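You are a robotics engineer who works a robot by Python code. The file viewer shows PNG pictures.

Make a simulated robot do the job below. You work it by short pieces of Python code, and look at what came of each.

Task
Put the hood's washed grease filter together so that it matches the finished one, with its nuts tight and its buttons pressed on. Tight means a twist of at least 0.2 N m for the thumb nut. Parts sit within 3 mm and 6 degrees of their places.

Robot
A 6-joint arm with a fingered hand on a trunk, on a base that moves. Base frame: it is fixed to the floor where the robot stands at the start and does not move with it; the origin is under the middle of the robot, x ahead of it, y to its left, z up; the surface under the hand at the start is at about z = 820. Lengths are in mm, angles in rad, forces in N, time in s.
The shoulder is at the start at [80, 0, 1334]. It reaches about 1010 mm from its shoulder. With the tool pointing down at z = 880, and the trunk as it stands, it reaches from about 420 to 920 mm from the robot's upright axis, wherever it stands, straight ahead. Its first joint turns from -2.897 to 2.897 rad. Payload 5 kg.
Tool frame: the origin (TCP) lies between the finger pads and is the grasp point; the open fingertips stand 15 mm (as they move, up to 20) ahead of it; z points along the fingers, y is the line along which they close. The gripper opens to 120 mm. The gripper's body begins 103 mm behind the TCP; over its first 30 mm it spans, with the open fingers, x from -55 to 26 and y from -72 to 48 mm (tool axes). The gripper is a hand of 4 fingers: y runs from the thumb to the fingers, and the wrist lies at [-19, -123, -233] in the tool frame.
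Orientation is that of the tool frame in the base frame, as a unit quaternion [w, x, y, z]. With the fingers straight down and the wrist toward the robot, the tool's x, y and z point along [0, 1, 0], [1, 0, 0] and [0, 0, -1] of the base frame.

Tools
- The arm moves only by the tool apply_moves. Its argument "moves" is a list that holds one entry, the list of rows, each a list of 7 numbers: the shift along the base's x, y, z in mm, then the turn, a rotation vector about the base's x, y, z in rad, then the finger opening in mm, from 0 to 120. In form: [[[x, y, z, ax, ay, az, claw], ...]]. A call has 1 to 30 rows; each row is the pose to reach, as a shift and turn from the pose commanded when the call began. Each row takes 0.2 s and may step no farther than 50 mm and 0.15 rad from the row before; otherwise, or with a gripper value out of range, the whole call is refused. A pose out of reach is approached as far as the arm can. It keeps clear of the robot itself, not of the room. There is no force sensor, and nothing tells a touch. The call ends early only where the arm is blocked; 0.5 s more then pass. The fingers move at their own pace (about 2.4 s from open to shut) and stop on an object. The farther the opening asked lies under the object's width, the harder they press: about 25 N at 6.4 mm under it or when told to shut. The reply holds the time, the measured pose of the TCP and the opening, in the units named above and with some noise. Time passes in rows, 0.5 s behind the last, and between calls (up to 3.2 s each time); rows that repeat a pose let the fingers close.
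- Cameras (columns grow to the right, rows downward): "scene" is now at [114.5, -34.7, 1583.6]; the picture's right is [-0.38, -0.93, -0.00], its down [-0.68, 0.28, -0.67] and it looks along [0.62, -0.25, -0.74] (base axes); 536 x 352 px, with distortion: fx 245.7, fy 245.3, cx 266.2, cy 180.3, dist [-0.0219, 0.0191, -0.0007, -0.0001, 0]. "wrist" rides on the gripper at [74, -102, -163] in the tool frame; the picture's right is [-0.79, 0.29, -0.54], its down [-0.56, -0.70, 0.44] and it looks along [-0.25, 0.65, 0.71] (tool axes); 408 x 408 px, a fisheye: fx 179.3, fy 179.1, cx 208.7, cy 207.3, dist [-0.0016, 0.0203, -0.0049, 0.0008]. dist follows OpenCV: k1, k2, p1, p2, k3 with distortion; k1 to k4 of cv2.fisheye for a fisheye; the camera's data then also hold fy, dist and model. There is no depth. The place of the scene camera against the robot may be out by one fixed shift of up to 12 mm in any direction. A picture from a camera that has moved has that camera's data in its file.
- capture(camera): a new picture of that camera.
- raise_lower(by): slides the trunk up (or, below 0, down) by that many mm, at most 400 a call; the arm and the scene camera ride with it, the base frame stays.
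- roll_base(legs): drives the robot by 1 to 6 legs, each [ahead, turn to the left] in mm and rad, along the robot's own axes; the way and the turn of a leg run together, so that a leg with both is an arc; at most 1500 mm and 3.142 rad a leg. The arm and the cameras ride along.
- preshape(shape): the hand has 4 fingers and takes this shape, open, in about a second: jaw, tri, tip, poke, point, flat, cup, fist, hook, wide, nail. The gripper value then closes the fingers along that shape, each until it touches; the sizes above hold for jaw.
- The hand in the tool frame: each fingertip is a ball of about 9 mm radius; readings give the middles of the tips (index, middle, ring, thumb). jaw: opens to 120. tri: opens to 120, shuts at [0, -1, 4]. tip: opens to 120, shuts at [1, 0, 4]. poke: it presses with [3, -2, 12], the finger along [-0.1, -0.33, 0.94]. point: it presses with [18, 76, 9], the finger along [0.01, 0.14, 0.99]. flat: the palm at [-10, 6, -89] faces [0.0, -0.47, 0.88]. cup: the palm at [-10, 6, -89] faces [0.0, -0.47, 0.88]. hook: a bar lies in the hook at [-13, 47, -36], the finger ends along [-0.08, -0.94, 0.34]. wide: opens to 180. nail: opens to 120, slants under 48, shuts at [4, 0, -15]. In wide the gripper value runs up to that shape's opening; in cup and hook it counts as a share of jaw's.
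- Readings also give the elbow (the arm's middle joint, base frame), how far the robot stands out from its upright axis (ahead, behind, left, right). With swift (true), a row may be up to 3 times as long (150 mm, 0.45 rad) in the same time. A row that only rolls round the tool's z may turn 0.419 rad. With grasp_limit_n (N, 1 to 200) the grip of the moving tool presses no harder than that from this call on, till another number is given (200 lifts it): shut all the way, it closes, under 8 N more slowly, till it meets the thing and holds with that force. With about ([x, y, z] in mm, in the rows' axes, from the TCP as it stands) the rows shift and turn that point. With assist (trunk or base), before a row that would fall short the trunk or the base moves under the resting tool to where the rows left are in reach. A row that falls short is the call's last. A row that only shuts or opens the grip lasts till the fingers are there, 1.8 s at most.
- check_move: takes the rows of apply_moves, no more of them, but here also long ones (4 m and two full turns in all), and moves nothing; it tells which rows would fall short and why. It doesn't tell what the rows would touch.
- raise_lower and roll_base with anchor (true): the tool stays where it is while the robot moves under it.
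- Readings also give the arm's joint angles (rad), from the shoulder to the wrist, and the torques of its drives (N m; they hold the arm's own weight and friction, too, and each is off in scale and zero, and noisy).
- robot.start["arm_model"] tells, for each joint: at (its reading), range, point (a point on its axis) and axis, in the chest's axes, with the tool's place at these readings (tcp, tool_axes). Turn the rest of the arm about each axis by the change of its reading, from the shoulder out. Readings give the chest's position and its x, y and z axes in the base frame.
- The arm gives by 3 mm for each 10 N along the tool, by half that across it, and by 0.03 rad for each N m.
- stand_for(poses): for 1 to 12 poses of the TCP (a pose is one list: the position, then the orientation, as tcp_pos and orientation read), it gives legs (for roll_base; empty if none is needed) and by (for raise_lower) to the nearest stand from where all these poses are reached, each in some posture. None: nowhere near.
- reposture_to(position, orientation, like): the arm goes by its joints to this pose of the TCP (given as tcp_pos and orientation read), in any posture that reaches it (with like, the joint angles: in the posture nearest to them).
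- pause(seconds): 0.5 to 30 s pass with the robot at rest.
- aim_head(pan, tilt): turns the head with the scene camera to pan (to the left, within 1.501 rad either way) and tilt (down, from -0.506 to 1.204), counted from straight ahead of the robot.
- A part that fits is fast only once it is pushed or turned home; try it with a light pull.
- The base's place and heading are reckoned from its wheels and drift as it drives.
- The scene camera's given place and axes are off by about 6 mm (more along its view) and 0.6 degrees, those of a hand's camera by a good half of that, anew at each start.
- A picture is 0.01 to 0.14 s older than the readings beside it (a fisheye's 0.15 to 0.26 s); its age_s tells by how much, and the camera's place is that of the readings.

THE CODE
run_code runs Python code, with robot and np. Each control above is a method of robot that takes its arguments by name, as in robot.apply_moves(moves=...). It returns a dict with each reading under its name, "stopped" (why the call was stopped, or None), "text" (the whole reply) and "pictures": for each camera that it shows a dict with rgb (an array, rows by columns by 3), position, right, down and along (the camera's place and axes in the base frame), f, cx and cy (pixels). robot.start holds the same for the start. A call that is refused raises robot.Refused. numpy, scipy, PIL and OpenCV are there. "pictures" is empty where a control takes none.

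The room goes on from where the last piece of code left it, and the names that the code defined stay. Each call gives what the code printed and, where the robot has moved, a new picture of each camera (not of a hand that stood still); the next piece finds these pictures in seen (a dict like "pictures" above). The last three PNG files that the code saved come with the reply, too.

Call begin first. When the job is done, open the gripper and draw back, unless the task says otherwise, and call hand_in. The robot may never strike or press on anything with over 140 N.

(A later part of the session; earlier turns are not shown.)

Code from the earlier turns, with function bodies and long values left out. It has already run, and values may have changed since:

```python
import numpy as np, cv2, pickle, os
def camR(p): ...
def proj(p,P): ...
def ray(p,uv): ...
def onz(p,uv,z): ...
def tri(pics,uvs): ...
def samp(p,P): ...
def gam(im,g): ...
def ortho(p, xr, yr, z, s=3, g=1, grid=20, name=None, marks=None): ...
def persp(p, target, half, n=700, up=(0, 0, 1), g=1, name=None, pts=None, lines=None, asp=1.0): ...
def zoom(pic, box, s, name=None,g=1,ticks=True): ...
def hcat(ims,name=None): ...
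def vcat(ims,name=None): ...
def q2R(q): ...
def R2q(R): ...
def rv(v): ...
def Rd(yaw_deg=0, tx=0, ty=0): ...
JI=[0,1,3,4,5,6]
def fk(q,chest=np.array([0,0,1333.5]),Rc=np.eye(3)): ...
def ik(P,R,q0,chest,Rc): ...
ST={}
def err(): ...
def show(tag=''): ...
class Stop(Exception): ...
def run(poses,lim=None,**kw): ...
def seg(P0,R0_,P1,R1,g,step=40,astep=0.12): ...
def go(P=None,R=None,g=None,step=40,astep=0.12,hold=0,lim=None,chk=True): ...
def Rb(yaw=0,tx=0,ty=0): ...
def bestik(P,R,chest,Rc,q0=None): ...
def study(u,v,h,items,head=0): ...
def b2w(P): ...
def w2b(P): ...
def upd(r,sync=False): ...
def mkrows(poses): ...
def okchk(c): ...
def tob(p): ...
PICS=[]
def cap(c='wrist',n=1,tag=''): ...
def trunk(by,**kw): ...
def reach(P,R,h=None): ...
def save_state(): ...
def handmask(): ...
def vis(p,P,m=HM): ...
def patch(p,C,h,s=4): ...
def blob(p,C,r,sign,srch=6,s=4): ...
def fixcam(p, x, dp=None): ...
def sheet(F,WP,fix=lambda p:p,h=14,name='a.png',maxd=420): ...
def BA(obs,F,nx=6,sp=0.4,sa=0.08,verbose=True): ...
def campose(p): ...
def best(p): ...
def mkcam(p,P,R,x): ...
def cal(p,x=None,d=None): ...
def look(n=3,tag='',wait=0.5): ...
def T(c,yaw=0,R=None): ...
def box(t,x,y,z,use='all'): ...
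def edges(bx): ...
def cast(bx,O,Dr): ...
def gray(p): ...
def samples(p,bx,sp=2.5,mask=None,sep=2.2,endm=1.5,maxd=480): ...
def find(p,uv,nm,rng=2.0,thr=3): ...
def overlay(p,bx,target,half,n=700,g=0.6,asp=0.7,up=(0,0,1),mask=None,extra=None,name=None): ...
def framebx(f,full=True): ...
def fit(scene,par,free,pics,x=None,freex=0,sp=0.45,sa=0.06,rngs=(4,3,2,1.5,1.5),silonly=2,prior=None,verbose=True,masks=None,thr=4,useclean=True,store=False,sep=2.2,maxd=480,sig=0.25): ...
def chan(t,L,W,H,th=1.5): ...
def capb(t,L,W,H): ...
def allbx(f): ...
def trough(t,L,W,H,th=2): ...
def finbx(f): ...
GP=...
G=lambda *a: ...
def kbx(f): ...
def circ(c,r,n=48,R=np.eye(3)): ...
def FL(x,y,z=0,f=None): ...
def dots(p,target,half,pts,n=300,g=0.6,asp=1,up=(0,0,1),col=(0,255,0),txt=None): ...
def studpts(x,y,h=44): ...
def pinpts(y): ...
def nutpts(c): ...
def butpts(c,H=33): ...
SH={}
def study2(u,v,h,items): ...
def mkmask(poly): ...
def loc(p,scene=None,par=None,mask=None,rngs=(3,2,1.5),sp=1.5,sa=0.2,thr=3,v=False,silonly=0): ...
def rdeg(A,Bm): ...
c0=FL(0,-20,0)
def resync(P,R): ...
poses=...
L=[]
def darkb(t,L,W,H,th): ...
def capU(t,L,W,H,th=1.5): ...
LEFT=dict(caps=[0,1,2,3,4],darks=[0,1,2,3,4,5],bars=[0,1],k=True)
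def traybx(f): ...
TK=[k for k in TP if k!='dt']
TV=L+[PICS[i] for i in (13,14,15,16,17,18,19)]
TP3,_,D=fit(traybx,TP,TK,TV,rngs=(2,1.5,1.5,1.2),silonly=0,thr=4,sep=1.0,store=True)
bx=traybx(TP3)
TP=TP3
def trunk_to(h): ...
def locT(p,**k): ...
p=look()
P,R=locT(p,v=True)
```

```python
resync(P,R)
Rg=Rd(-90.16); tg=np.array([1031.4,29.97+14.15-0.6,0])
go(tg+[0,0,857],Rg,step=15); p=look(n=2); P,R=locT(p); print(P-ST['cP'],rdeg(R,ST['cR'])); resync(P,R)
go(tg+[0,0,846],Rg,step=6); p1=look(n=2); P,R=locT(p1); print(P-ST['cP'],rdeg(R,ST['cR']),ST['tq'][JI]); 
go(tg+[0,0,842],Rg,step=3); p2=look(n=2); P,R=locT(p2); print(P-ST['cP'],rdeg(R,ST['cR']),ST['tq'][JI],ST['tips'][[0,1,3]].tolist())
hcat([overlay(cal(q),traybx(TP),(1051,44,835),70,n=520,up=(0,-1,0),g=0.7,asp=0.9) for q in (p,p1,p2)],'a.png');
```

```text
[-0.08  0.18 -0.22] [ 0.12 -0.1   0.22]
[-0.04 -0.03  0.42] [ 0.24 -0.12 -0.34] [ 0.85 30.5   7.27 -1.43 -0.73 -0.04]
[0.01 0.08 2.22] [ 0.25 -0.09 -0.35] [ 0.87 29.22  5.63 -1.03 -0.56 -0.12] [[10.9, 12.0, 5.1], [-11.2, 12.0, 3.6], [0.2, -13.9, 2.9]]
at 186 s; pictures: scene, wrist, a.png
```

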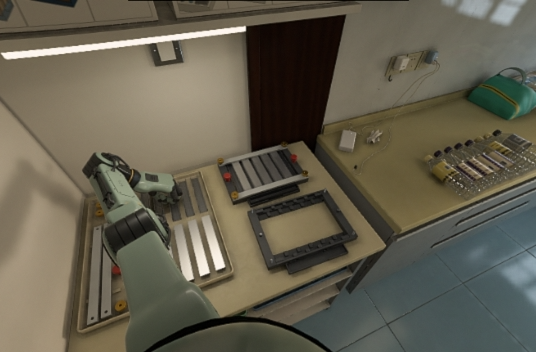

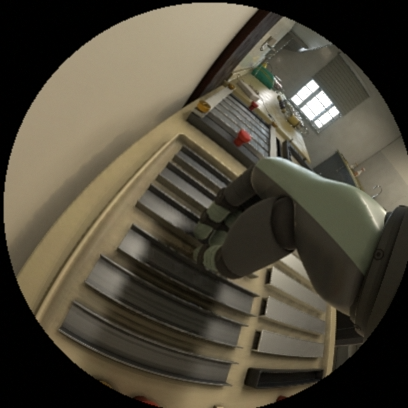

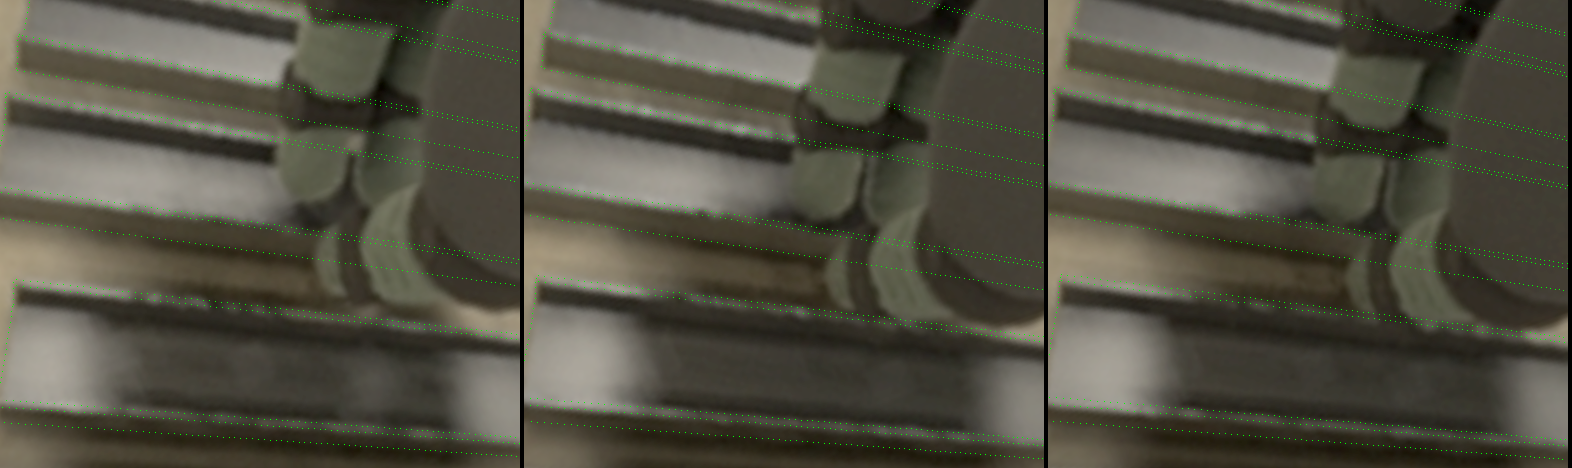

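```python
show()
def fitpart(p,keys,par=None,**k):
    par=TP if par is None else par
    return fit(traybx,par,keys,[p],rngs=(2,1.5,1.5),silonly=0,thr=3,sep=1.2,sp=1.5,sa=0.2,store=True,**k)[0]
_=fitpart(p2,['dv2','dy2','dv3','dy3'])
print(TP['dv2'],TP['dy2'],TP['dv3'],TP['dy3'])
go(tg+[0,-1.5,842],Rg,step=3); p3=look(n=2); _=fitpart(p3,['dv2','dy2','dv3','dy3']); print(cal(p3)['P']-ST['cP'],ST['tq'][JI],ST['tips'][[0,1,3]].tolist()); show()
```

```text
P [1031.53   44.31  844.9 ] err [0.13 0.79 2.9 ] [-0.11 -0.01 -0.37] gap 7.0 q [-0.32  0.99  0.52 -0.62 -1.71  1.86] el [ 691.   65. 1140.]
dv2=82.58(0.08) dy2=-0.12(0.07) dv3=29.36(0.40) dy3=-0.00(0.34)
68 1302 0.26 [-0.08  0.07  0.29  0.37 -0.17  0.  ]
D rms [0. 0. 0. 0. 0. 0.] med 0.2589657431525417
81.83569655626711 0.12131610728274342 29.97488535453702 -0.15666573693611802
dv2=82.44(0.08) dy2=-0.17(0.07) dv3=27.41(0.65) dy3=0.16(0.51)
69 1589 0.26 [-0.47 -0.12  1.05  0.17 -0.43 -0.01]
D rms [0. 0. 0. 0. 0. 0.] med 0.25523592592101174
[-0.84  0.01  3.09] [ 1.65 29.33  5.11 -1.16 -0.64 -0.12] [[10.9, 12.0, 5.1], [-10.9, 11.9, 4.4], [0.2, -13.9, 2.9]]
 P [1030.26   41.18  844.7 ] err [-1.14 -0.84  2.7 ] [-0.13  0.1  -0.48] gap 6.6 q [-0.32  0.98  0.54 -0.62 -1.71  1.86] el [ 691.   65. 1137.]
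at 188 s; pictures: scene, wrist
```

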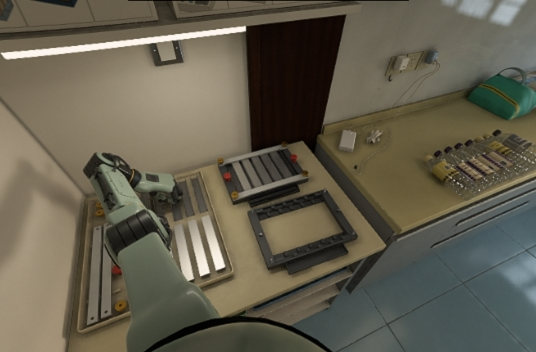

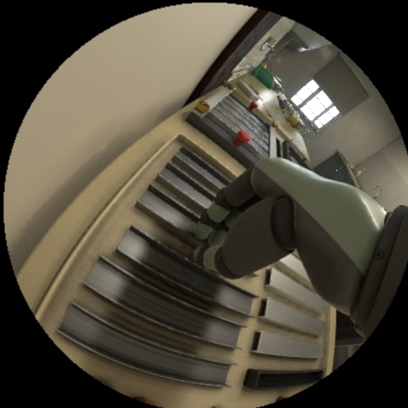

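```python
def stat(f): 
    o=[]
    for i in LEFT['caps']: o+=capU(T([f[f'cu{i}'],f[f'cv{i}'],f['zt']],f[f'cy{i}']),f['cL'],f['cW'],f['cH'])
    for i in (0,1,4,5): o+=chan(T([f[f'du{i}'],f[f'dv{i}'],f['zt']],f[f'dy{i}']),f['dL'],f['dW'],f['dH'],f['dt'])
    o+=[b[:4]+(None,) for i in (2,3) for b in chan(T([f[f'du{i}'],f[f'dv{i}'],f['zt']],f[f'dy{i}']),f['dL'],f['dW'],f['dH'],f['dt'])]
    return o+finbx(GP)
for q in PICS[65:70]:
    P,R=loc(q,stat,TP,rngs=(2,1.5,1.5),v=False); print(q['id'],P,q['d'],q['cP'],q['bP'])
q=PICS[69]
overlay(cal(q),stat(TP)+chan(T([TP['du3'],27.4,TP['zt']],0),180,30,13.5),(1041,44,835),200,n=1100,up=(0,-1,0),g=0.6,asp=0.8,name='a.png');
```

```text
65 [1029.95   44.61  878.04] [-0.52  0.87 -2.23 -0.06 -0.04  0.01] [1031.   44.  880.] [1030.47   43.73  880.27]
66 [1031.12   43.48  856.36] [-0.22 -0.22 -1.29 -0.03 -0.11  0.02] [1031.4    43.52  857.  ] [1031.34   43.7   857.65]
67 [1031.27   43.64  846.47] [-0.22 -0.05 -1.    0.11 -0.1   0.08] [1031.4    43.52  846.  ] [1031.49   43.7   847.47]
68 [1031.3    43.8   844.39] [-0.17  0.3   0.36  0.09 -0.1  -0.02] [1031.4    43.52  842.  ] [1031.47   43.5   844.03]
69 [1030.51   42.06  844.57] [-0.52 -0.08  0.54  0.09 -0.33  0.02] [1031.4    42.02  842.  ] [1031.03   42.14  844.04]
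at 188 s; pictures: a.png
```

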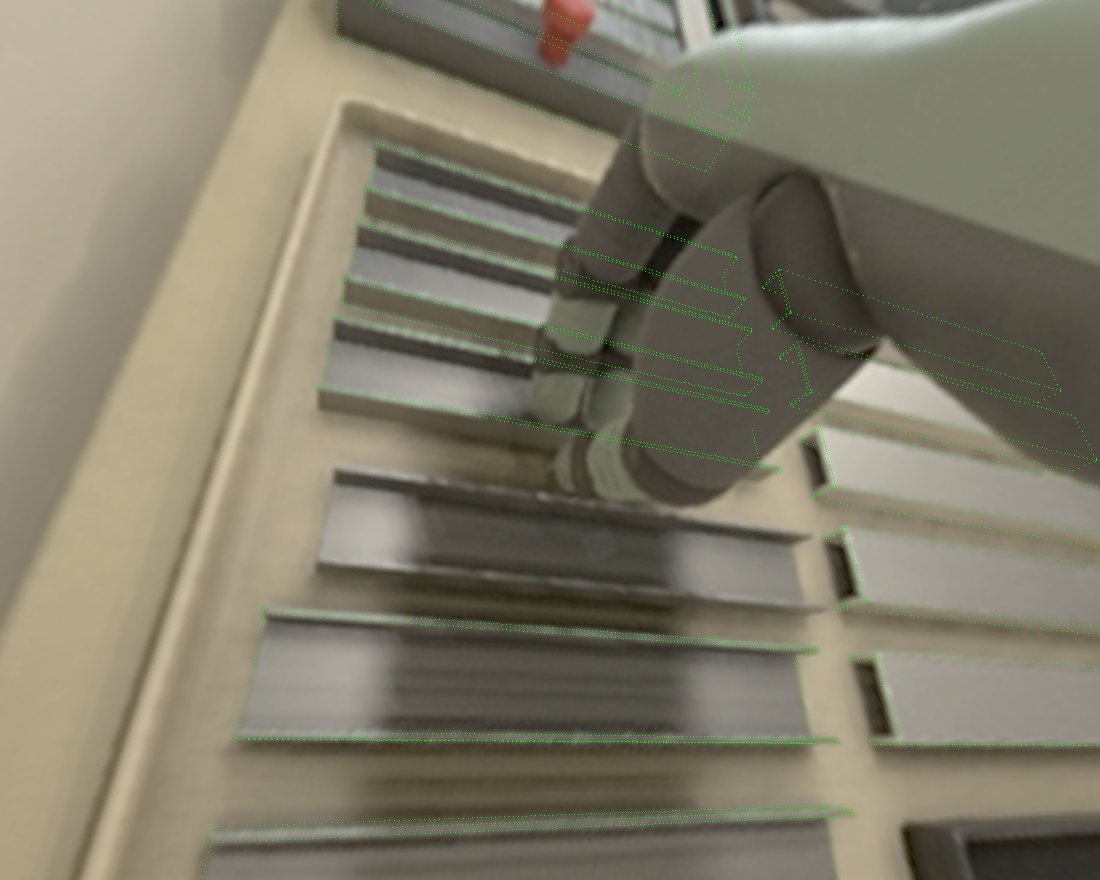

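```python
go(tg+[0,-1.5,870],Rg,step=10)
def toolplane(p,x,yr=(-70,70),zr=(-80,30),s=4,g=0.7):
    c=cal(p);Y,Z=np.meshgrid(np.arange(yr[0],yr[1],1/s),np.arange(zr[0],zr[1],1/s))
    Pw=np.stack([np.full_like(Y,x),Y,Z],-1)@c['R'].T+c['P']
    im=gam(samp(c,Pw),g).copy()
    for y in range(yr[0],yr[1],10):
        for z in range(zr[0],zr[1],10): cv2.circle(im,((y-yr[0])*s,(z-zr[0])*s),1,(0,255,255) if y and z else (255,0,0),-1)
    for t in p['tips'][[0,3]]: cv2.drawMarker(im,(int((t[1]-yr[0])*s),int((t[2]-zr[0])*s)),(255,0,255),cv2.MARKER_CROSS,9)
    return im
def tipdots(p,half=45,n=520):
    c=cal(p);pts=[]
    for i in (0,1,3):
        C=c['P']+c['R']@p['tips'][i];a=C-c['position'];a/=np.linalg.norm(a);r=np.cross(a,[0,0,1]);r/=np.linalg.norm(r)
        pts.append(circ(C,9,40,np.c_[r,np.cross(a,r),a]))
    return dots(c,c['P']+c['R']@[0,0,-10],half,np.vstack(pts),n=n,g=0.7,up=c['R']@[0,0,-1])
vcat([hcat([toolplane(SH['tri',30],10.5),toolplane(SH['tri',30],0),toolplane(SH['nail',30],3)]),hcat([tipdots(SH['tri',30]),tipdots(SH['tip',30]),tipdots(SH['nail',30])])],'a.png');
```

```text
at 189 s; pictures: scene, wrist, a.png
```

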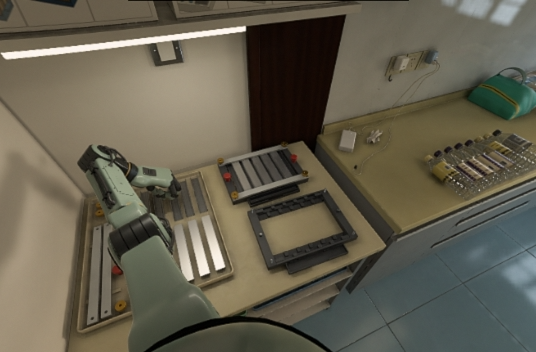

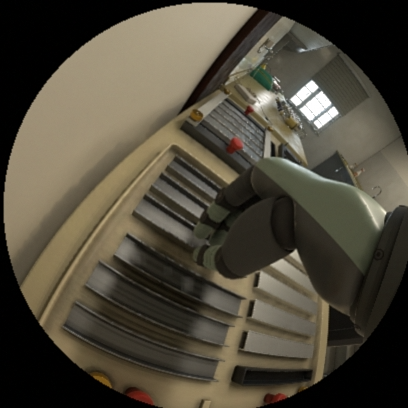

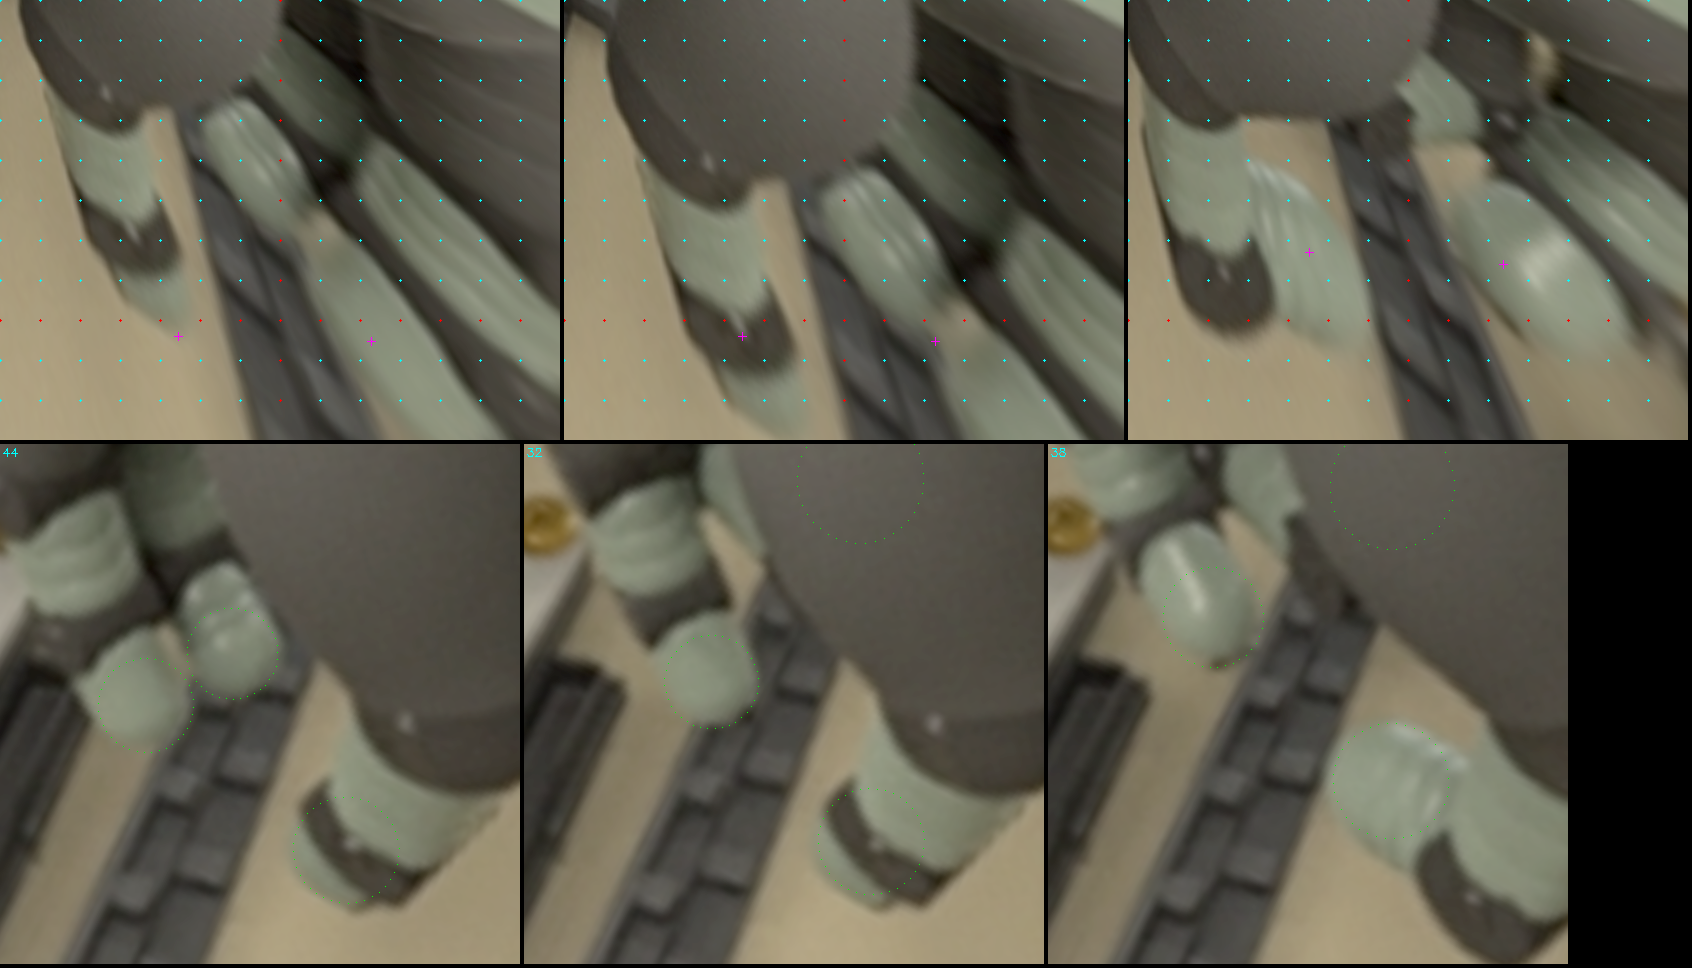

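```python
def stat(f,skip=()): 
    o=[]
    for i in LEFT['caps']: o+=[b[:4]+(None if f'c{i}' in skip else 'all',) for b in capU(T([f[f'cu{i}'],f[f'cv{i}'],f['zt']],f[f'cy{i}']),f['cL'],f['cW'],f['cH'])]
    for i in LEFT['darks']: o+=[b[:4]+(None if f'd{i}' in skip else 'all',) for b in chan(T([f[f'du{i}'],f[f'dv{i}'],f['zt']],f[f'dy{i}']),f['dL'],f['dW'],f['dH'],f['dt'])]
    return o+finbx(GP)
go((1031,5,875),Rg,g=27); p=look(n=2)
TP=fit(stat,TP,['du3','dv3','dy3','du2','dv2','dy2'],[p],rngs=(3,2,1.5),silonly=0,thr=3,sep=1.2,sp=1.5,sa=0.2,store=True)[0]; c=cal(p); print(c['P']-ST['cP'],rdeg(c['R'],ST['cR'])); resync(c['P'],c['R'])
vm=(TP['dv3']+TP['dv4'])/2-0.5
go((1031,vm,860),Rg,step=10)
for z in [850,847,845.5,844,843,842,841,840]:
    go((1031,vm,z),step=5); p=look(n=2); P,R=loc(p,stat,TP,rngs=(2,1.5))
    print(z,'vis',P-ST['cP'],rdeg(R,Rg),'read',err()[0],'tq',ST['tq'][JI],'tips',ST['tips'][[0,1,3],2])
    if z==850: e0=P[2]-z
    if P[2]-z-e0>1.2: break
go((1031,vm,870),step=10)
```

```text
du3=1030.21(0.54) dv3=29.73(0.15) dy3=-0.06(0.18) du2=1022.11(0.26) dv2=83.87(0.14) dy2=-0.41(0.15)
70 1236 0.22 [-0.45 -0.42 -0.52 -0.   -0.03  0.06]
D rms [0. 0. 0. 0. 0. 0.] med 0.21697487418380812
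[-0.99 -0.01  1.52] [-0.27  0.24 -0.33]
850 vis [ 0.02 -0.28 -0.87] [ 0.22 -0.04  0.22] read [ 0.34 -1.31 -0.2 ] tq [ 0.59 30.1   7.5  -1.33 -0.49 -0.09] tips [5.6 5.1 3. ]
847 vis [ 0.02 -0.38 -0.99] [ 0.27 -0.11  0.22] read [ 0.83 -1.71 -0.3 ] tq [ 0.39 29.3   8.08 -1.28 -0.47 -0.09] tips [5.6 5.1 3. ]
845.5 vis [-0.01 -0.25 -0.49] [ 0.19 -0.02  0.21] read [ 0.91 -1.59  0.3 ] tq [ 0.27 29.64  7.2  -1.3  -0.43 -0.03] tips [5.6 4.9 3. ]
844 vis [ 0.25 -0.13  0.05] [ 0.15 -0.03  0.23] read [ 0.37 -0.99  0.8 ] tq [ 1.13 29.35  7.14 -1.11 -0.46 -0.06] tips [5.6 3.4 3. ]
843 vis [-0.05  0.1   0.49] [ 0.11 -0.1   0.16] read [-0.08  0.14  0.2 ] tq [ 1.74 28.61  5.88 -1.13 -0.31 -0.1 ] tips [5.6 4.8 3. ]
at 197 s; pictures: scene, wrist
```

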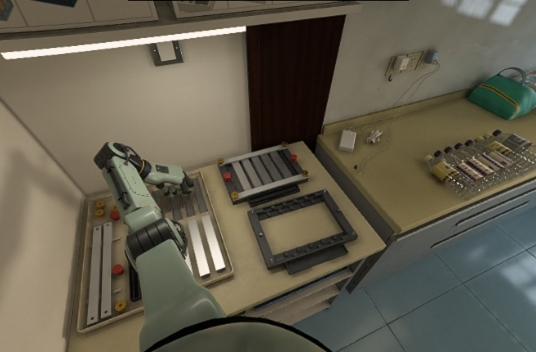

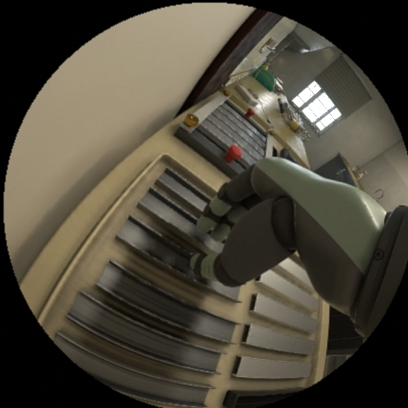

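```python
go((1031,31.2,865),Rg,g=32.5); p=look(n=2)
TP=fit(stat,TP,['du3','dv3','dy3','du2','dv2','dy2','dv4','dy4'],[p],rngs=(3,2,1.5),silonly=0,thr=3,sep=1.2,sp=1.5,sa=0.2,store=True)[0]; c=cal(p); print(c['P']-ST['cP'],rdeg(c['R'],ST['cR'])); resync(c['P'],c['R'])
print(ST['tips'].tolist())
L=[]
for z in [855,850,847,845,843.5,842,841,840,839]:
    go((1031,31.2,z),Rg,step=5); p=look(n=2); P,R=loc(p,lambda f:stat(f,('d2','d3','d4')),TP,rngs=(2,1.5)); L.append(p)
    print(z,'vis',P-ST['cP'],rdeg(R,Rg),'read',err()[0],'tq',ST['tq'][JI],'tips',ST['tips'][[0,1,3]].ravel())
    if z==855: e0=P[2]-z
    if P[2]-z-e0>1.2: break
overlay(cal(p),stat(TP),(1051,30,835),110,n=900,up=(0,-1,0),g=0.6,asp=0.7,name='a.png');
```

```text
du3=1031.51(0.33) dv3=32.44(0.50) dy3=-3.27(0.40) du2=1021.32(0.29) dv2=82.60(0.11) dy2=0.05(0.12) dv4=-20.57(0.68) dy4=-0.47(0.58)
76 1288 0.28 [-0.17  0.51 -0.48  0.13 -0.24  0.03]
D rms [0. 0. 0. 0. 0. 0.] med 0.2772337681249203
[ 0.81  0.87 -0.29] [ 0.38 -0.26  0.2 ]
[[10.3, 25.1, 4.6], [-10.9, 25.1, 4.8], [-32.9, -8.1, -65.1], [0.2, -26.0, 3.0]]
855 vis [-0.15 -0.49 -1.19] [-0.25  0.15  0.22] read [-0.04 -0.92 -0.8 ] tq [ 0.71 30.35  7.73 -1.27 -0.57  0.03] tips [ 10.3  25.1   4.6 -10.9  25.1   4.8   0.2 -26.    3. ]
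850 vis [ 0.07 -0.6  -0.35] [-0.27  0.16  0.18] read [ 0.4  -0.62  0.4 ] tq [ 0.53 29.71  7.13 -1.24 -0.44 -0.09] tips [ 11.9  24.9   5.4 -10.9  25.1   4.8   0.2 -26.    3. ]
847 vis [-0.15 -0.45 -0.34] [-0.25  0.14  0.17] read [ 1.07 -0.37 -0.1 ] tq [ 1.08 30.23  7.51 -1.34 -0.5  -0.06] tips [ 11.   25.4   4.2 -10.9  25.1   4.8   0.2 -26.    3. ]
845 vis [-0.02 -0.34  0.69] [-0.35  0.08  0.18] read [-0.15 -0.43  1.6 ] tq [ 1.4  29.22  6.12 -1.19 -0.53 -0.05] tips [ 11.   25.4   4.2 -10.9  24.7   3.6   0.2 -26.    3. ]
at 204 s; pictures: scene, wrist, a.png
```

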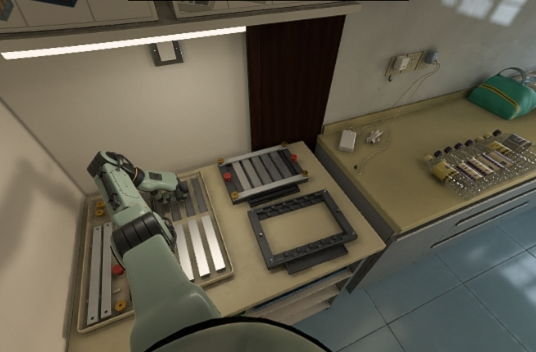

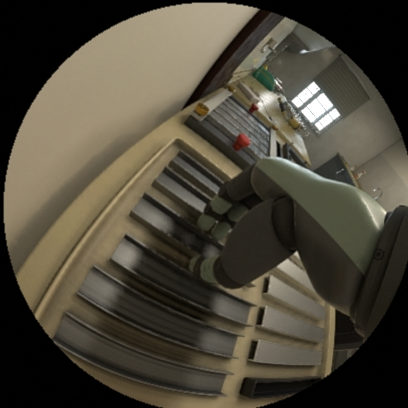

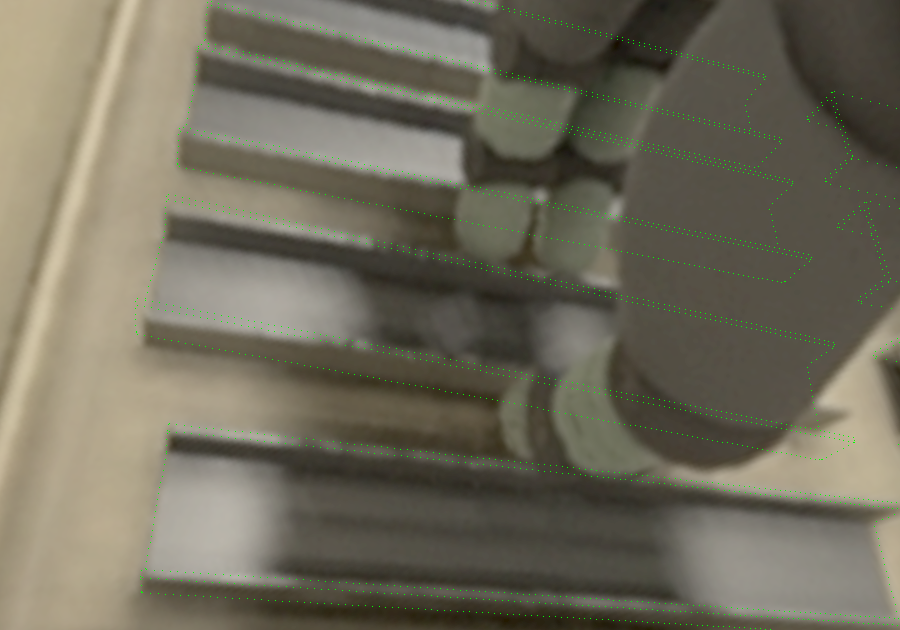

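```python
print(ST['r']['text'])
c=robot.check_move(moves=[mkrows([(ST['cP']+[0,0,-k],ST['cR'],32.5) for k in (2,5,10,20,40,60)])]); print(c['text'])
hcat([zoom(q,(170,185,250,290),4,g=0.55,ticks=False) for q in L],'a.png')
for q in L: print(q['id'],q['P'],q['bP'],q['q'][JI],q['chest'])
```

```text
time: 203.6
tcp_pos: [1014.4, -186.0, 846.6]
orientation: [0.003, 0.994, -0.106, -0.002]
finger_gap: 32.8
shape: tri
fingertips: [[11.0, 25.4, 4.2], [-10.9, 24.7, 3.6], [-32.9, -8.1, -65.1], [0.2, -26.0, 3.0]]
joint angles: [-0.302, 0.955, 0.0, 0.588, -0.628, -1.724, 1.819]
joint torques: [1.4, 29.22, -1.13, 6.12, -1.19, -0.53, -0.05]
elbow: [683.8, -89.8, 1127.4]
trunk travel left (down, up): [-608.0, 232.0]
robot x, y, heading: [253.4, -96.9, -0.223]
stands out: [852.0, 296.0, 338.0, 338.0]
chest position: [252.9, -98.0, 1330.9]
chest axes: [[0.9753, -0.2208, 0.0001], [0.2208, 0.9753, -0.0001], [-0.0001, 0.0002, 1.0]]
head pan, tilt: [-0.387, 0.831]
would fall short: row 6 (row 6: the arm is stretched; short by 21.0 mm and 0.0 rad; the last pose is in reach with the trunk moved by -50.0 mm; with assist the robot looks for a place from which the rows are in reach)
fingertips at the last pose, as now bent (base frame): [[1020.0, -214.0, 780.0], [998.0, -209.0, 781.0], [985.0, -172.0, 850.0], [1020.0, -162.0, 782.0]]
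77 [1030.96   30.28  854.2 ] [1030.88   30.93  855.17] [-0.3   0.94  0.64 -0.63 -1.75  1.8 ] [ 268.04  -42.87 1330.9 ]
78 [1031.4    30.58  850.4 ] [1031.02   31.35  850.67] [-0.3   0.95  0.61 -0.63 -1.74  1.81] [ 267.94  -42.89 1330.9 ]
79 [1032.07   30.83  846.9 ] [1031.14   31.17  847.83] [-0.3   0.95  0.6  -0.63 -1.73  1.81] [ 267.94  -42.89 1330.9 ]
80 [1030.85   30.77  846.6 ] [1030.94   31.3   846.49] [-0.3   0.95  0.59 -0.63 -1.72  1.82] [ 267.82  -42.81 1330.9 ]
at 204 s; pictures: scene, wrist, a.png
```

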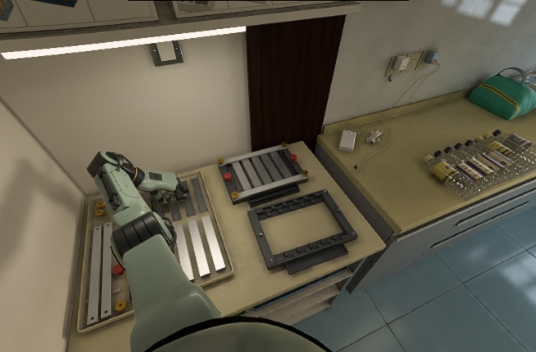

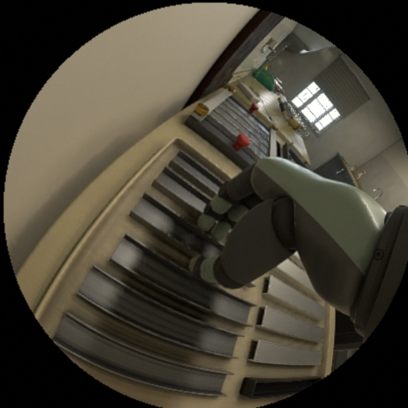

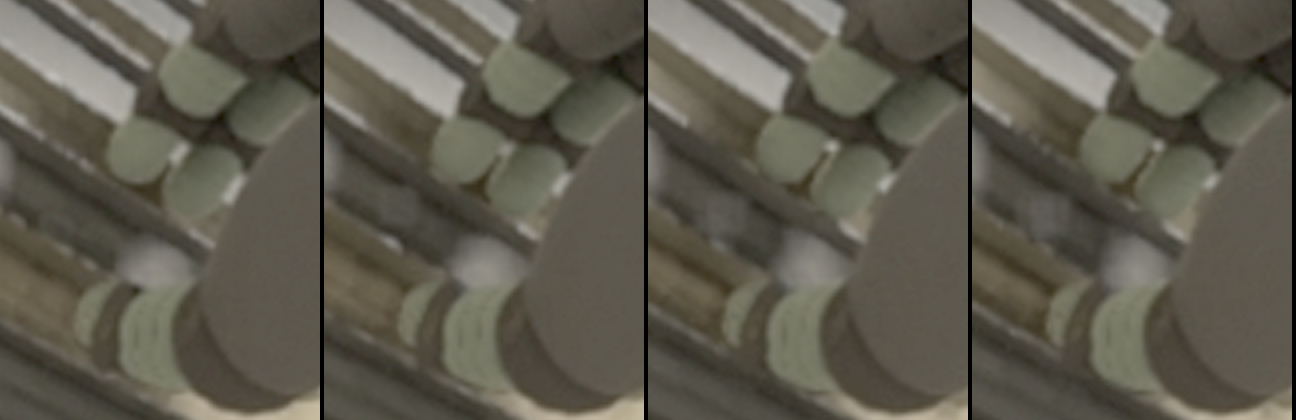

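```python
go((1031,31.2,910),step=10)
go((880,-120,1000),Rd(-30))
show()
S=cap('scene'); hc=S['position']; print(hc)
rng=np.random.default_rng(0); cand=[]
for i in range(60000):
    q=np.zeros(7); q[JI]=[rng.uniform(0.3,1.6),rng.uniform(-0.2,1.6),rng.uniform(1.0,2.4),rng.uniform(-2,2),rng.uniform(-1.9,-0.3),rng.uniform(-2.5,2.5)]
    P,R,pts=fk(q,ST['chest'],ST['Rc'])
    d=P-hc;D=np.linalg.norm(d)
    if not(230<D<380) or d[0]<120 or P[0]>780 or P[2]<1200: continue
    al=abs(R[:,0]@d/D)
    if al<0.96 or d[2]/D<-0.7 or d[2]/D>0.3: continue
    cand.append((D,al,R[:,0]@d/D,q,P))
cand.sort(key=lambda c:np.abs(c[3]-ST['q']).sum())
for c in cand[:8]: print(round(c[0]),round(c[2],2),c[3][JI],c[4].round(),fk(c[3],ST['chest'],ST['Rc'])[2][5].round())
```

```text
P [ 878.93 -121.66 1001.2 ] err [-1.07 -1.66  1.2 ] [-0.44 -0.18  0.  ] gap 32.1 q [ 0.06  0.4   2.15 -0.29 -1.94  0.26] el [544. -58. 971.]
[ 382.79  -79.12 1580.8 ]
343 -0.99 [ 0.38  0.44  2.39  1.92 -0.67  0.2 ] [ 706.   -7. 1490.] [ 670. -177. 1291.]
332 -0.99 [ 0.53  0.47  2.38  1.93 -0.55  0.18] [ 708.  -87. 1517.] [ 650. -225. 1299.]
378 -0.98 [ 1.5   0.82  2.11  1.95 -1.49  0.18] [ 600. -339. 1414.] [ 375. -477. 1405.]
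347 -0.97 [ 1.05  0.65  2.31  1.73 -0.6   0.22] [ 670. -273. 1557.] [ 530. -372. 1356.]
285 -0.96 [ 1.07  0.7   2.37  1.82 -0.59  0.36] [ 626. -229. 1583.] [ 514. -357. 1380.]
333 -0.97 [ 1.28  1.3   1.87  1.99 -1.56  0.05] [ 653. -273. 1559.] [ 469. -457. 1602.]
373 -0.97 [ 1.11  0.4   2.32  1.99 -0.66 -0.25] [ 663. -295. 1462.] [ 507. -376. 1265.]
354 -0.98 [ 1.57  0.79  2.19  1.9  -0.99 -0.  ] [ 565. -377. 1525.] [ 344. -453. 1403.]
at 208 s; pictures: scene, wrist
```

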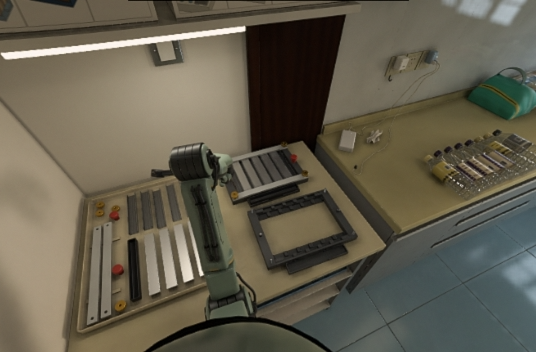

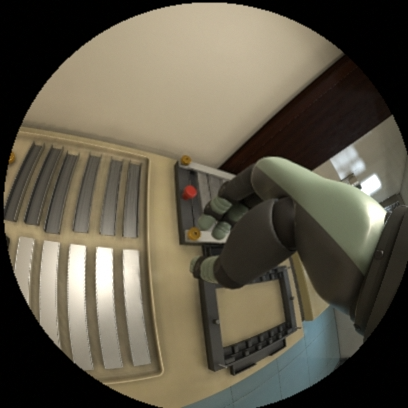

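```python
def jpath(q0,q1,g,n=None):
    # rows along a straight line in joint space, anchored at the present commanded pose
    P0,R0_,_=fk(ST['q'],ST['chest'],ST['Rc']);dP=ST['cP']-P0;dR=R0_.T@ST['cR']
    for n in range(2,200):
        ps=[fk(q0+(q1-q0)*k/n,ST['chest'],ST['Rc']) for k in range(n+1)]
        if max(np.linalg.norm(a[0]-b[0]) for a,b in zip(ps,ps[1:]))<40 and max(np.linalg.norm(rdeg(a[1],b[1])) for a,b in zip(ps,ps[1:]))<6.8: break
    return [(p[0]+dP,p[1]@dR,g) for p in ps[1:]],ps
qh=ST['q'].copy(); Ph,Rh=ST['cP'].copy(),ST['cR'].copy()
q1=qh.copy(); q1[JI]=[0.9,0.6,2.25,0.3,-1.9,0.2]
q2=qh.copy(); q2[JI]=[1.07,0.72,2.37,1.75,-0.65,0.4]
pa,ps=jpath(qh,q1,30); pb,ps2=jpath(q1,q2,30)
for p in (ps+ps2)[::3]: print(p[0].round(),p[2][5].round(),p[2][3].round())
print(len(pa),len(pb)); P,R,_=ps2[-1]; print(R[:,0]@(P-hc)/np.linalg.norm(P-hc))
print(robot.check_move(moves=[mkrows((pa+pb)[::2])])['text'])
```

```text
[ 879. -121. 1001.] [ 762.  -75. 1234.] [543. -58. 972.]
[ 877. -220. 1043.] [ 738. -176. 1264.] [ 553. -113.  984.]
[ 848. -318. 1090.] [ 689. -266. 1294.] [ 546. -173.  997.]
[ 795. -408. 1138.] [ 618. -338. 1322.] [ 521. -232. 1012.]
[ 787. -429. 1179.] [ 586. -358. 1335.] [ 508. -254. 1019.]
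[ 819. -398. 1258.] [ 573. -359. 1346.] [ 505. -264. 1024.]
[ 823. -352. 1343.] [ 559. -360. 1356.] [ 502. -274. 1030.]
[ 796. -301. 1426.] [ 546. -360. 1366.] [ 498. -284. 1036.]
[ 742. -257. 1501.] [ 532. -359. 1376.] [ 494. -294. 1042.]
[ 668. -229. 1562.] [ 519. -357. 1385.] [ 489. -303. 1048.]
10 17
-0.9601584110797552
every row is in reach
fingertips at the last pose, as now bent (base frame): [[575.0, -355.0, 1605.0], [590.0, -370.0, 1599.0], [555.0, -412.0, 1541.0], [584.0, -342.0, 1555.0]]
at 208 s; pictures: scene, wrist
```

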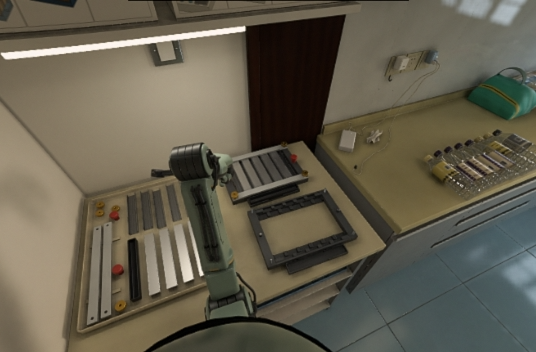

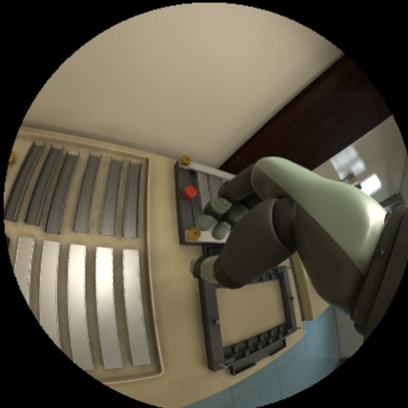

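```python
run(pa+pb); show()
d=ST['P']-np.array([290,-43,1600]); pan=np.arctan2(d[1],d[0]); robot.aim_head(pan=float(pan),tilt=0.2)
def prof(p,x=0,yr=(-80,80),zr=(-70,25),s=3.5,g=0.6):
    Y,Z=np.meshgrid(np.arange(yr[0],yr[1],1/s),np.arange(zr[0],zr[1],1/s))
    Pw=np.stack([np.full_like(Y,x),Y,Z],-1)@p['R'].T+p['P']
    im=gam(samp(p,Pw),g).copy()
    for y in range(yr[0],yr[1],10):
        for z in range(zr[0],zr[1],10): cv2.circle(im,(int((y-yr[0])*s),int((z-zr[0])*s)),1,(0,255,255) if y and z else (255,0,0),-1)
    for t in p['tips'][[0,3]]: cv2.circle(im,(int((t[1]-yr[0])*s),int((t[2]-zr[0])*s)),int(9*s),(255,0,255),1)
    cv2.putText(im,p['tag'],(2,14),0,0.5,(255,255,0))
    return im
PR=[]
for shp,gs in [('tri',(30,6)),('tip',(30,6)),('nail',(30,)),('jaw',(30,))]:
    upd(robot.preshape(shape=shp))
    for g in gs:
        go(g=g,hold=1); upd(robot.pause(seconds=0.5)); PR.append(cap('scene',4,'%s %d'%(shp,g)))
vcat([hcat([prof(p,5) for p in PR[:3]]),hcat([prof(p,5) for p in PR[3:]])],'a.png');
```

```text
P [ 641.56 -225.22 1577.1 ] err [-0.1  -1.47 -0.67] [ 0.32 -0.   -0.46] gap 30.0 q [ 1.07  0.71  2.37  1.75 -0.65  0.4 ] el [ 488. -306. 1047.]
at 234 s; pictures: scene, wrist, a.png
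```

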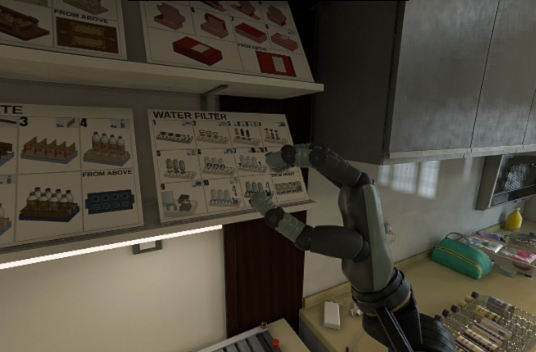

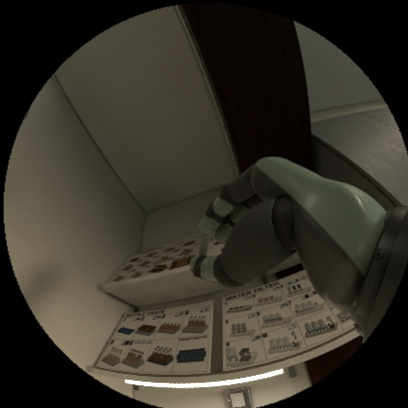

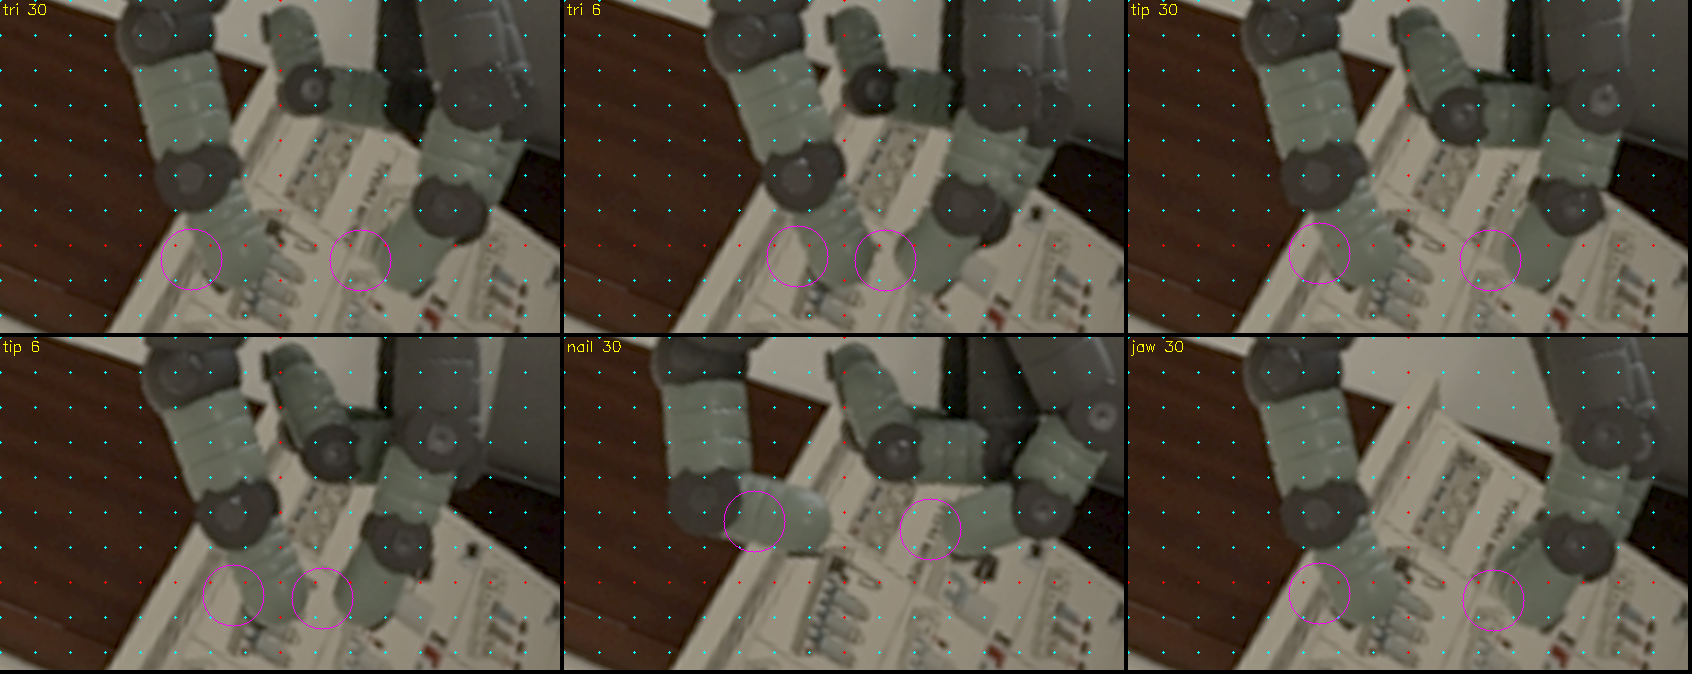

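```python
upd(robot.preshape(shape='tri'))
back=[(P,R,30) for P,R,g in (pa+pb)[::-1][1:]]+[(Ph,Rh,30)]
run(back); show()
robot.aim_head(pan=-0.3,tilt=0.9)
go((960,-30,950),Rd(-60,0)); go((1020,-70,915),Rd(-90),g=6)
p=look(); 
TP.update(du3=1031.4,dv3=29.7,dy3=0,dv4=-18,dy4=-0.2,dv2=82.5,dy2=0,du2=1022)
P,R=loc(p,lambda f:stat(f,('d2','d3','d4')),TP,v=True); print(P-ST['cP'],rdeg(R,ST['cR'])); resync(P,R)
ortho(cal(p),(920,1140),(-50,160),833,s=4,grid=10,name='a.png',g=0.7);
```

```text
P [ 878.77 -121.39 1001.1 ] err [-1.23 -1.39  1.1 ] [-0.35 -0.11  0.15] gap 31.0 q [ 0.07  0.4   2.15 -0.29 -1.94  0.26] el [542. -59. 970.]

88 726 0.23 [-0.29 -0.25 -1.77 -0.17  0.05  0.01]
D rms [0. 0. 0. 0. 0. 0.] med 0.22799676599698004
[-0.8  -0.52 -0.43] [-0.59  0.42  0.2 ]
at 246 s; pictures: scene, wrist, a.png
```

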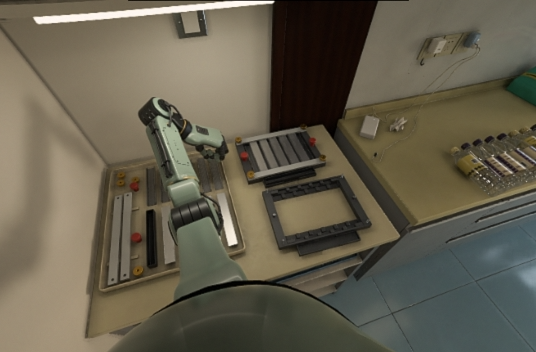

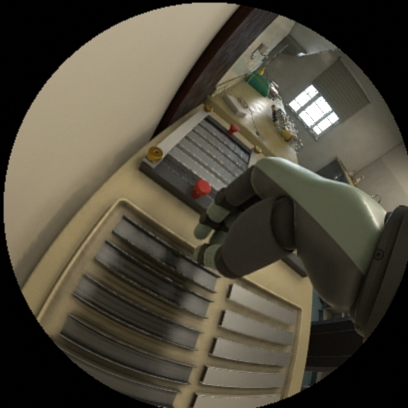

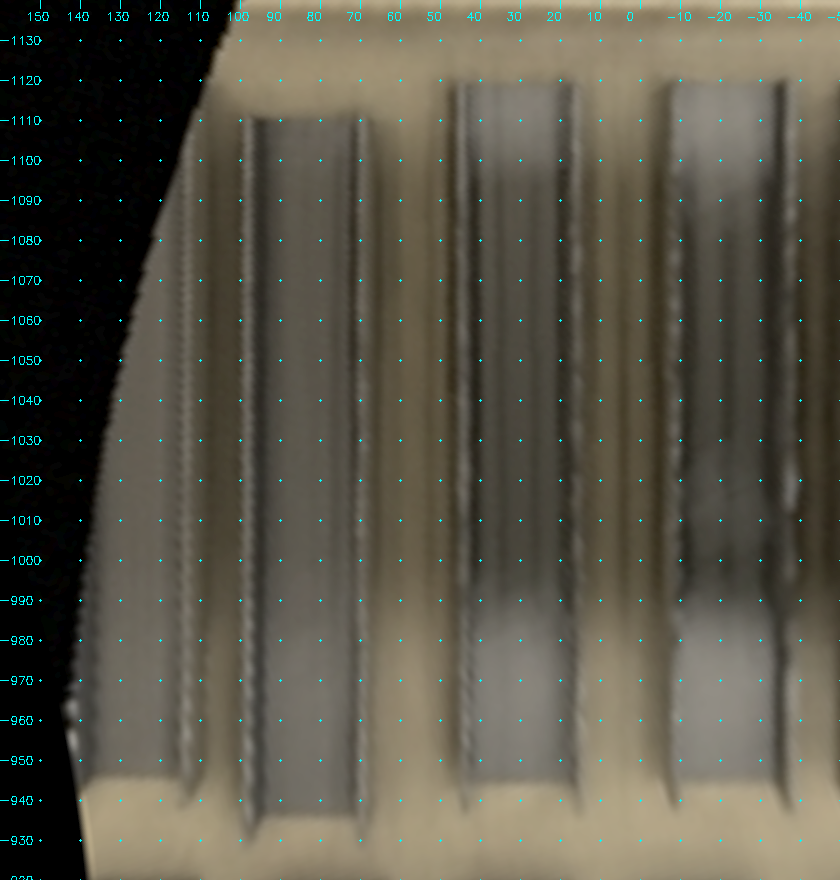

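```python
TP.update(du3=1031.6,dv3=30.2,dy3=0,dv4=-21.3,dy4=0,dv2=82.3,dy2=0)
Rg=Rd(-90,-4); print(Rg[:,1],Rg[:,2])
stf=lambda f:stat(f,('d2','d3','d4'))
def chk(tag='',scene=None,par=None,n=2,rs=False,**k):
    p=look(n=n,tag=tag); P,R=loc(p,scene or stf,par or TP,**k)
    print(tag,p['id'],'at',P,'vis-cmd',P-ST['cP'],rdeg(R,ST['cR']),'tq',ST['tq'][JI],'gap',ST['gap'])
    if rs: resync(P,R)
    return p
vw=30.2+13.8
go((1031.6,vw,865),Rg); p=chk('above',rs=True)
go((1031.6,vw,848),Rg,step=6); p=chk('848')
go((1031.6,vw-9,848),Rg,step=3); p=chk('pushed')
go((1031.6,vw-5.5,848),Rg,step=3)
go((1031.6,vw-5.5,845),Rg,step=3); p=chk('845')
print(ST['tips'].tolist())
ortho(cal(p),(960,1140),(-50,110),840,s=5,grid=10,name='a.png',g=0.7);
```

```text
[ 0.   -1.    0.07] [ 0.   -0.07 -1.  ]
above 89 at [1031.69   43.75  865.02] vis-cmd [ 0.09 -0.25  0.02] [ 0.34 -0.18 -0.41] tq [ 1.04 30.57  7.38 -1.39 -0.67 -0.11] gap 6.1
848 90 at [1031.96   43.47  848.57] vis-cmd [ 0.36 -0.53  0.57] [-0.09 -0.    0.11] tq [ 0.64 30.93  6.57 -1.4  -0.72 -0.03] gap 6.1
pushed 91 at [1032.21   35.08  848.15] vis-cmd [0.61 0.08 0.15] [-0.06 -0.01  0.07] tq [ 0.95 30.55  6.48 -1.41 -0.58 -0.02] gap 6.1
845 92 at [1032.12   38.82  845.65] vis-cmd [0.52 0.32 0.65] [-0.05 -0.02  0.08] tq [ 0.83 31.22  6.79 -1.46 -0.74 -0.12] gap 6.1
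[[12.1, 11.9, 5.2], [-10.9, 11.7, 4.8], [-32.6, -9.2, -65.3], [0.4, -12.6, 2.3]]
at 253 s; pictures: scene, wrist, a.png
```

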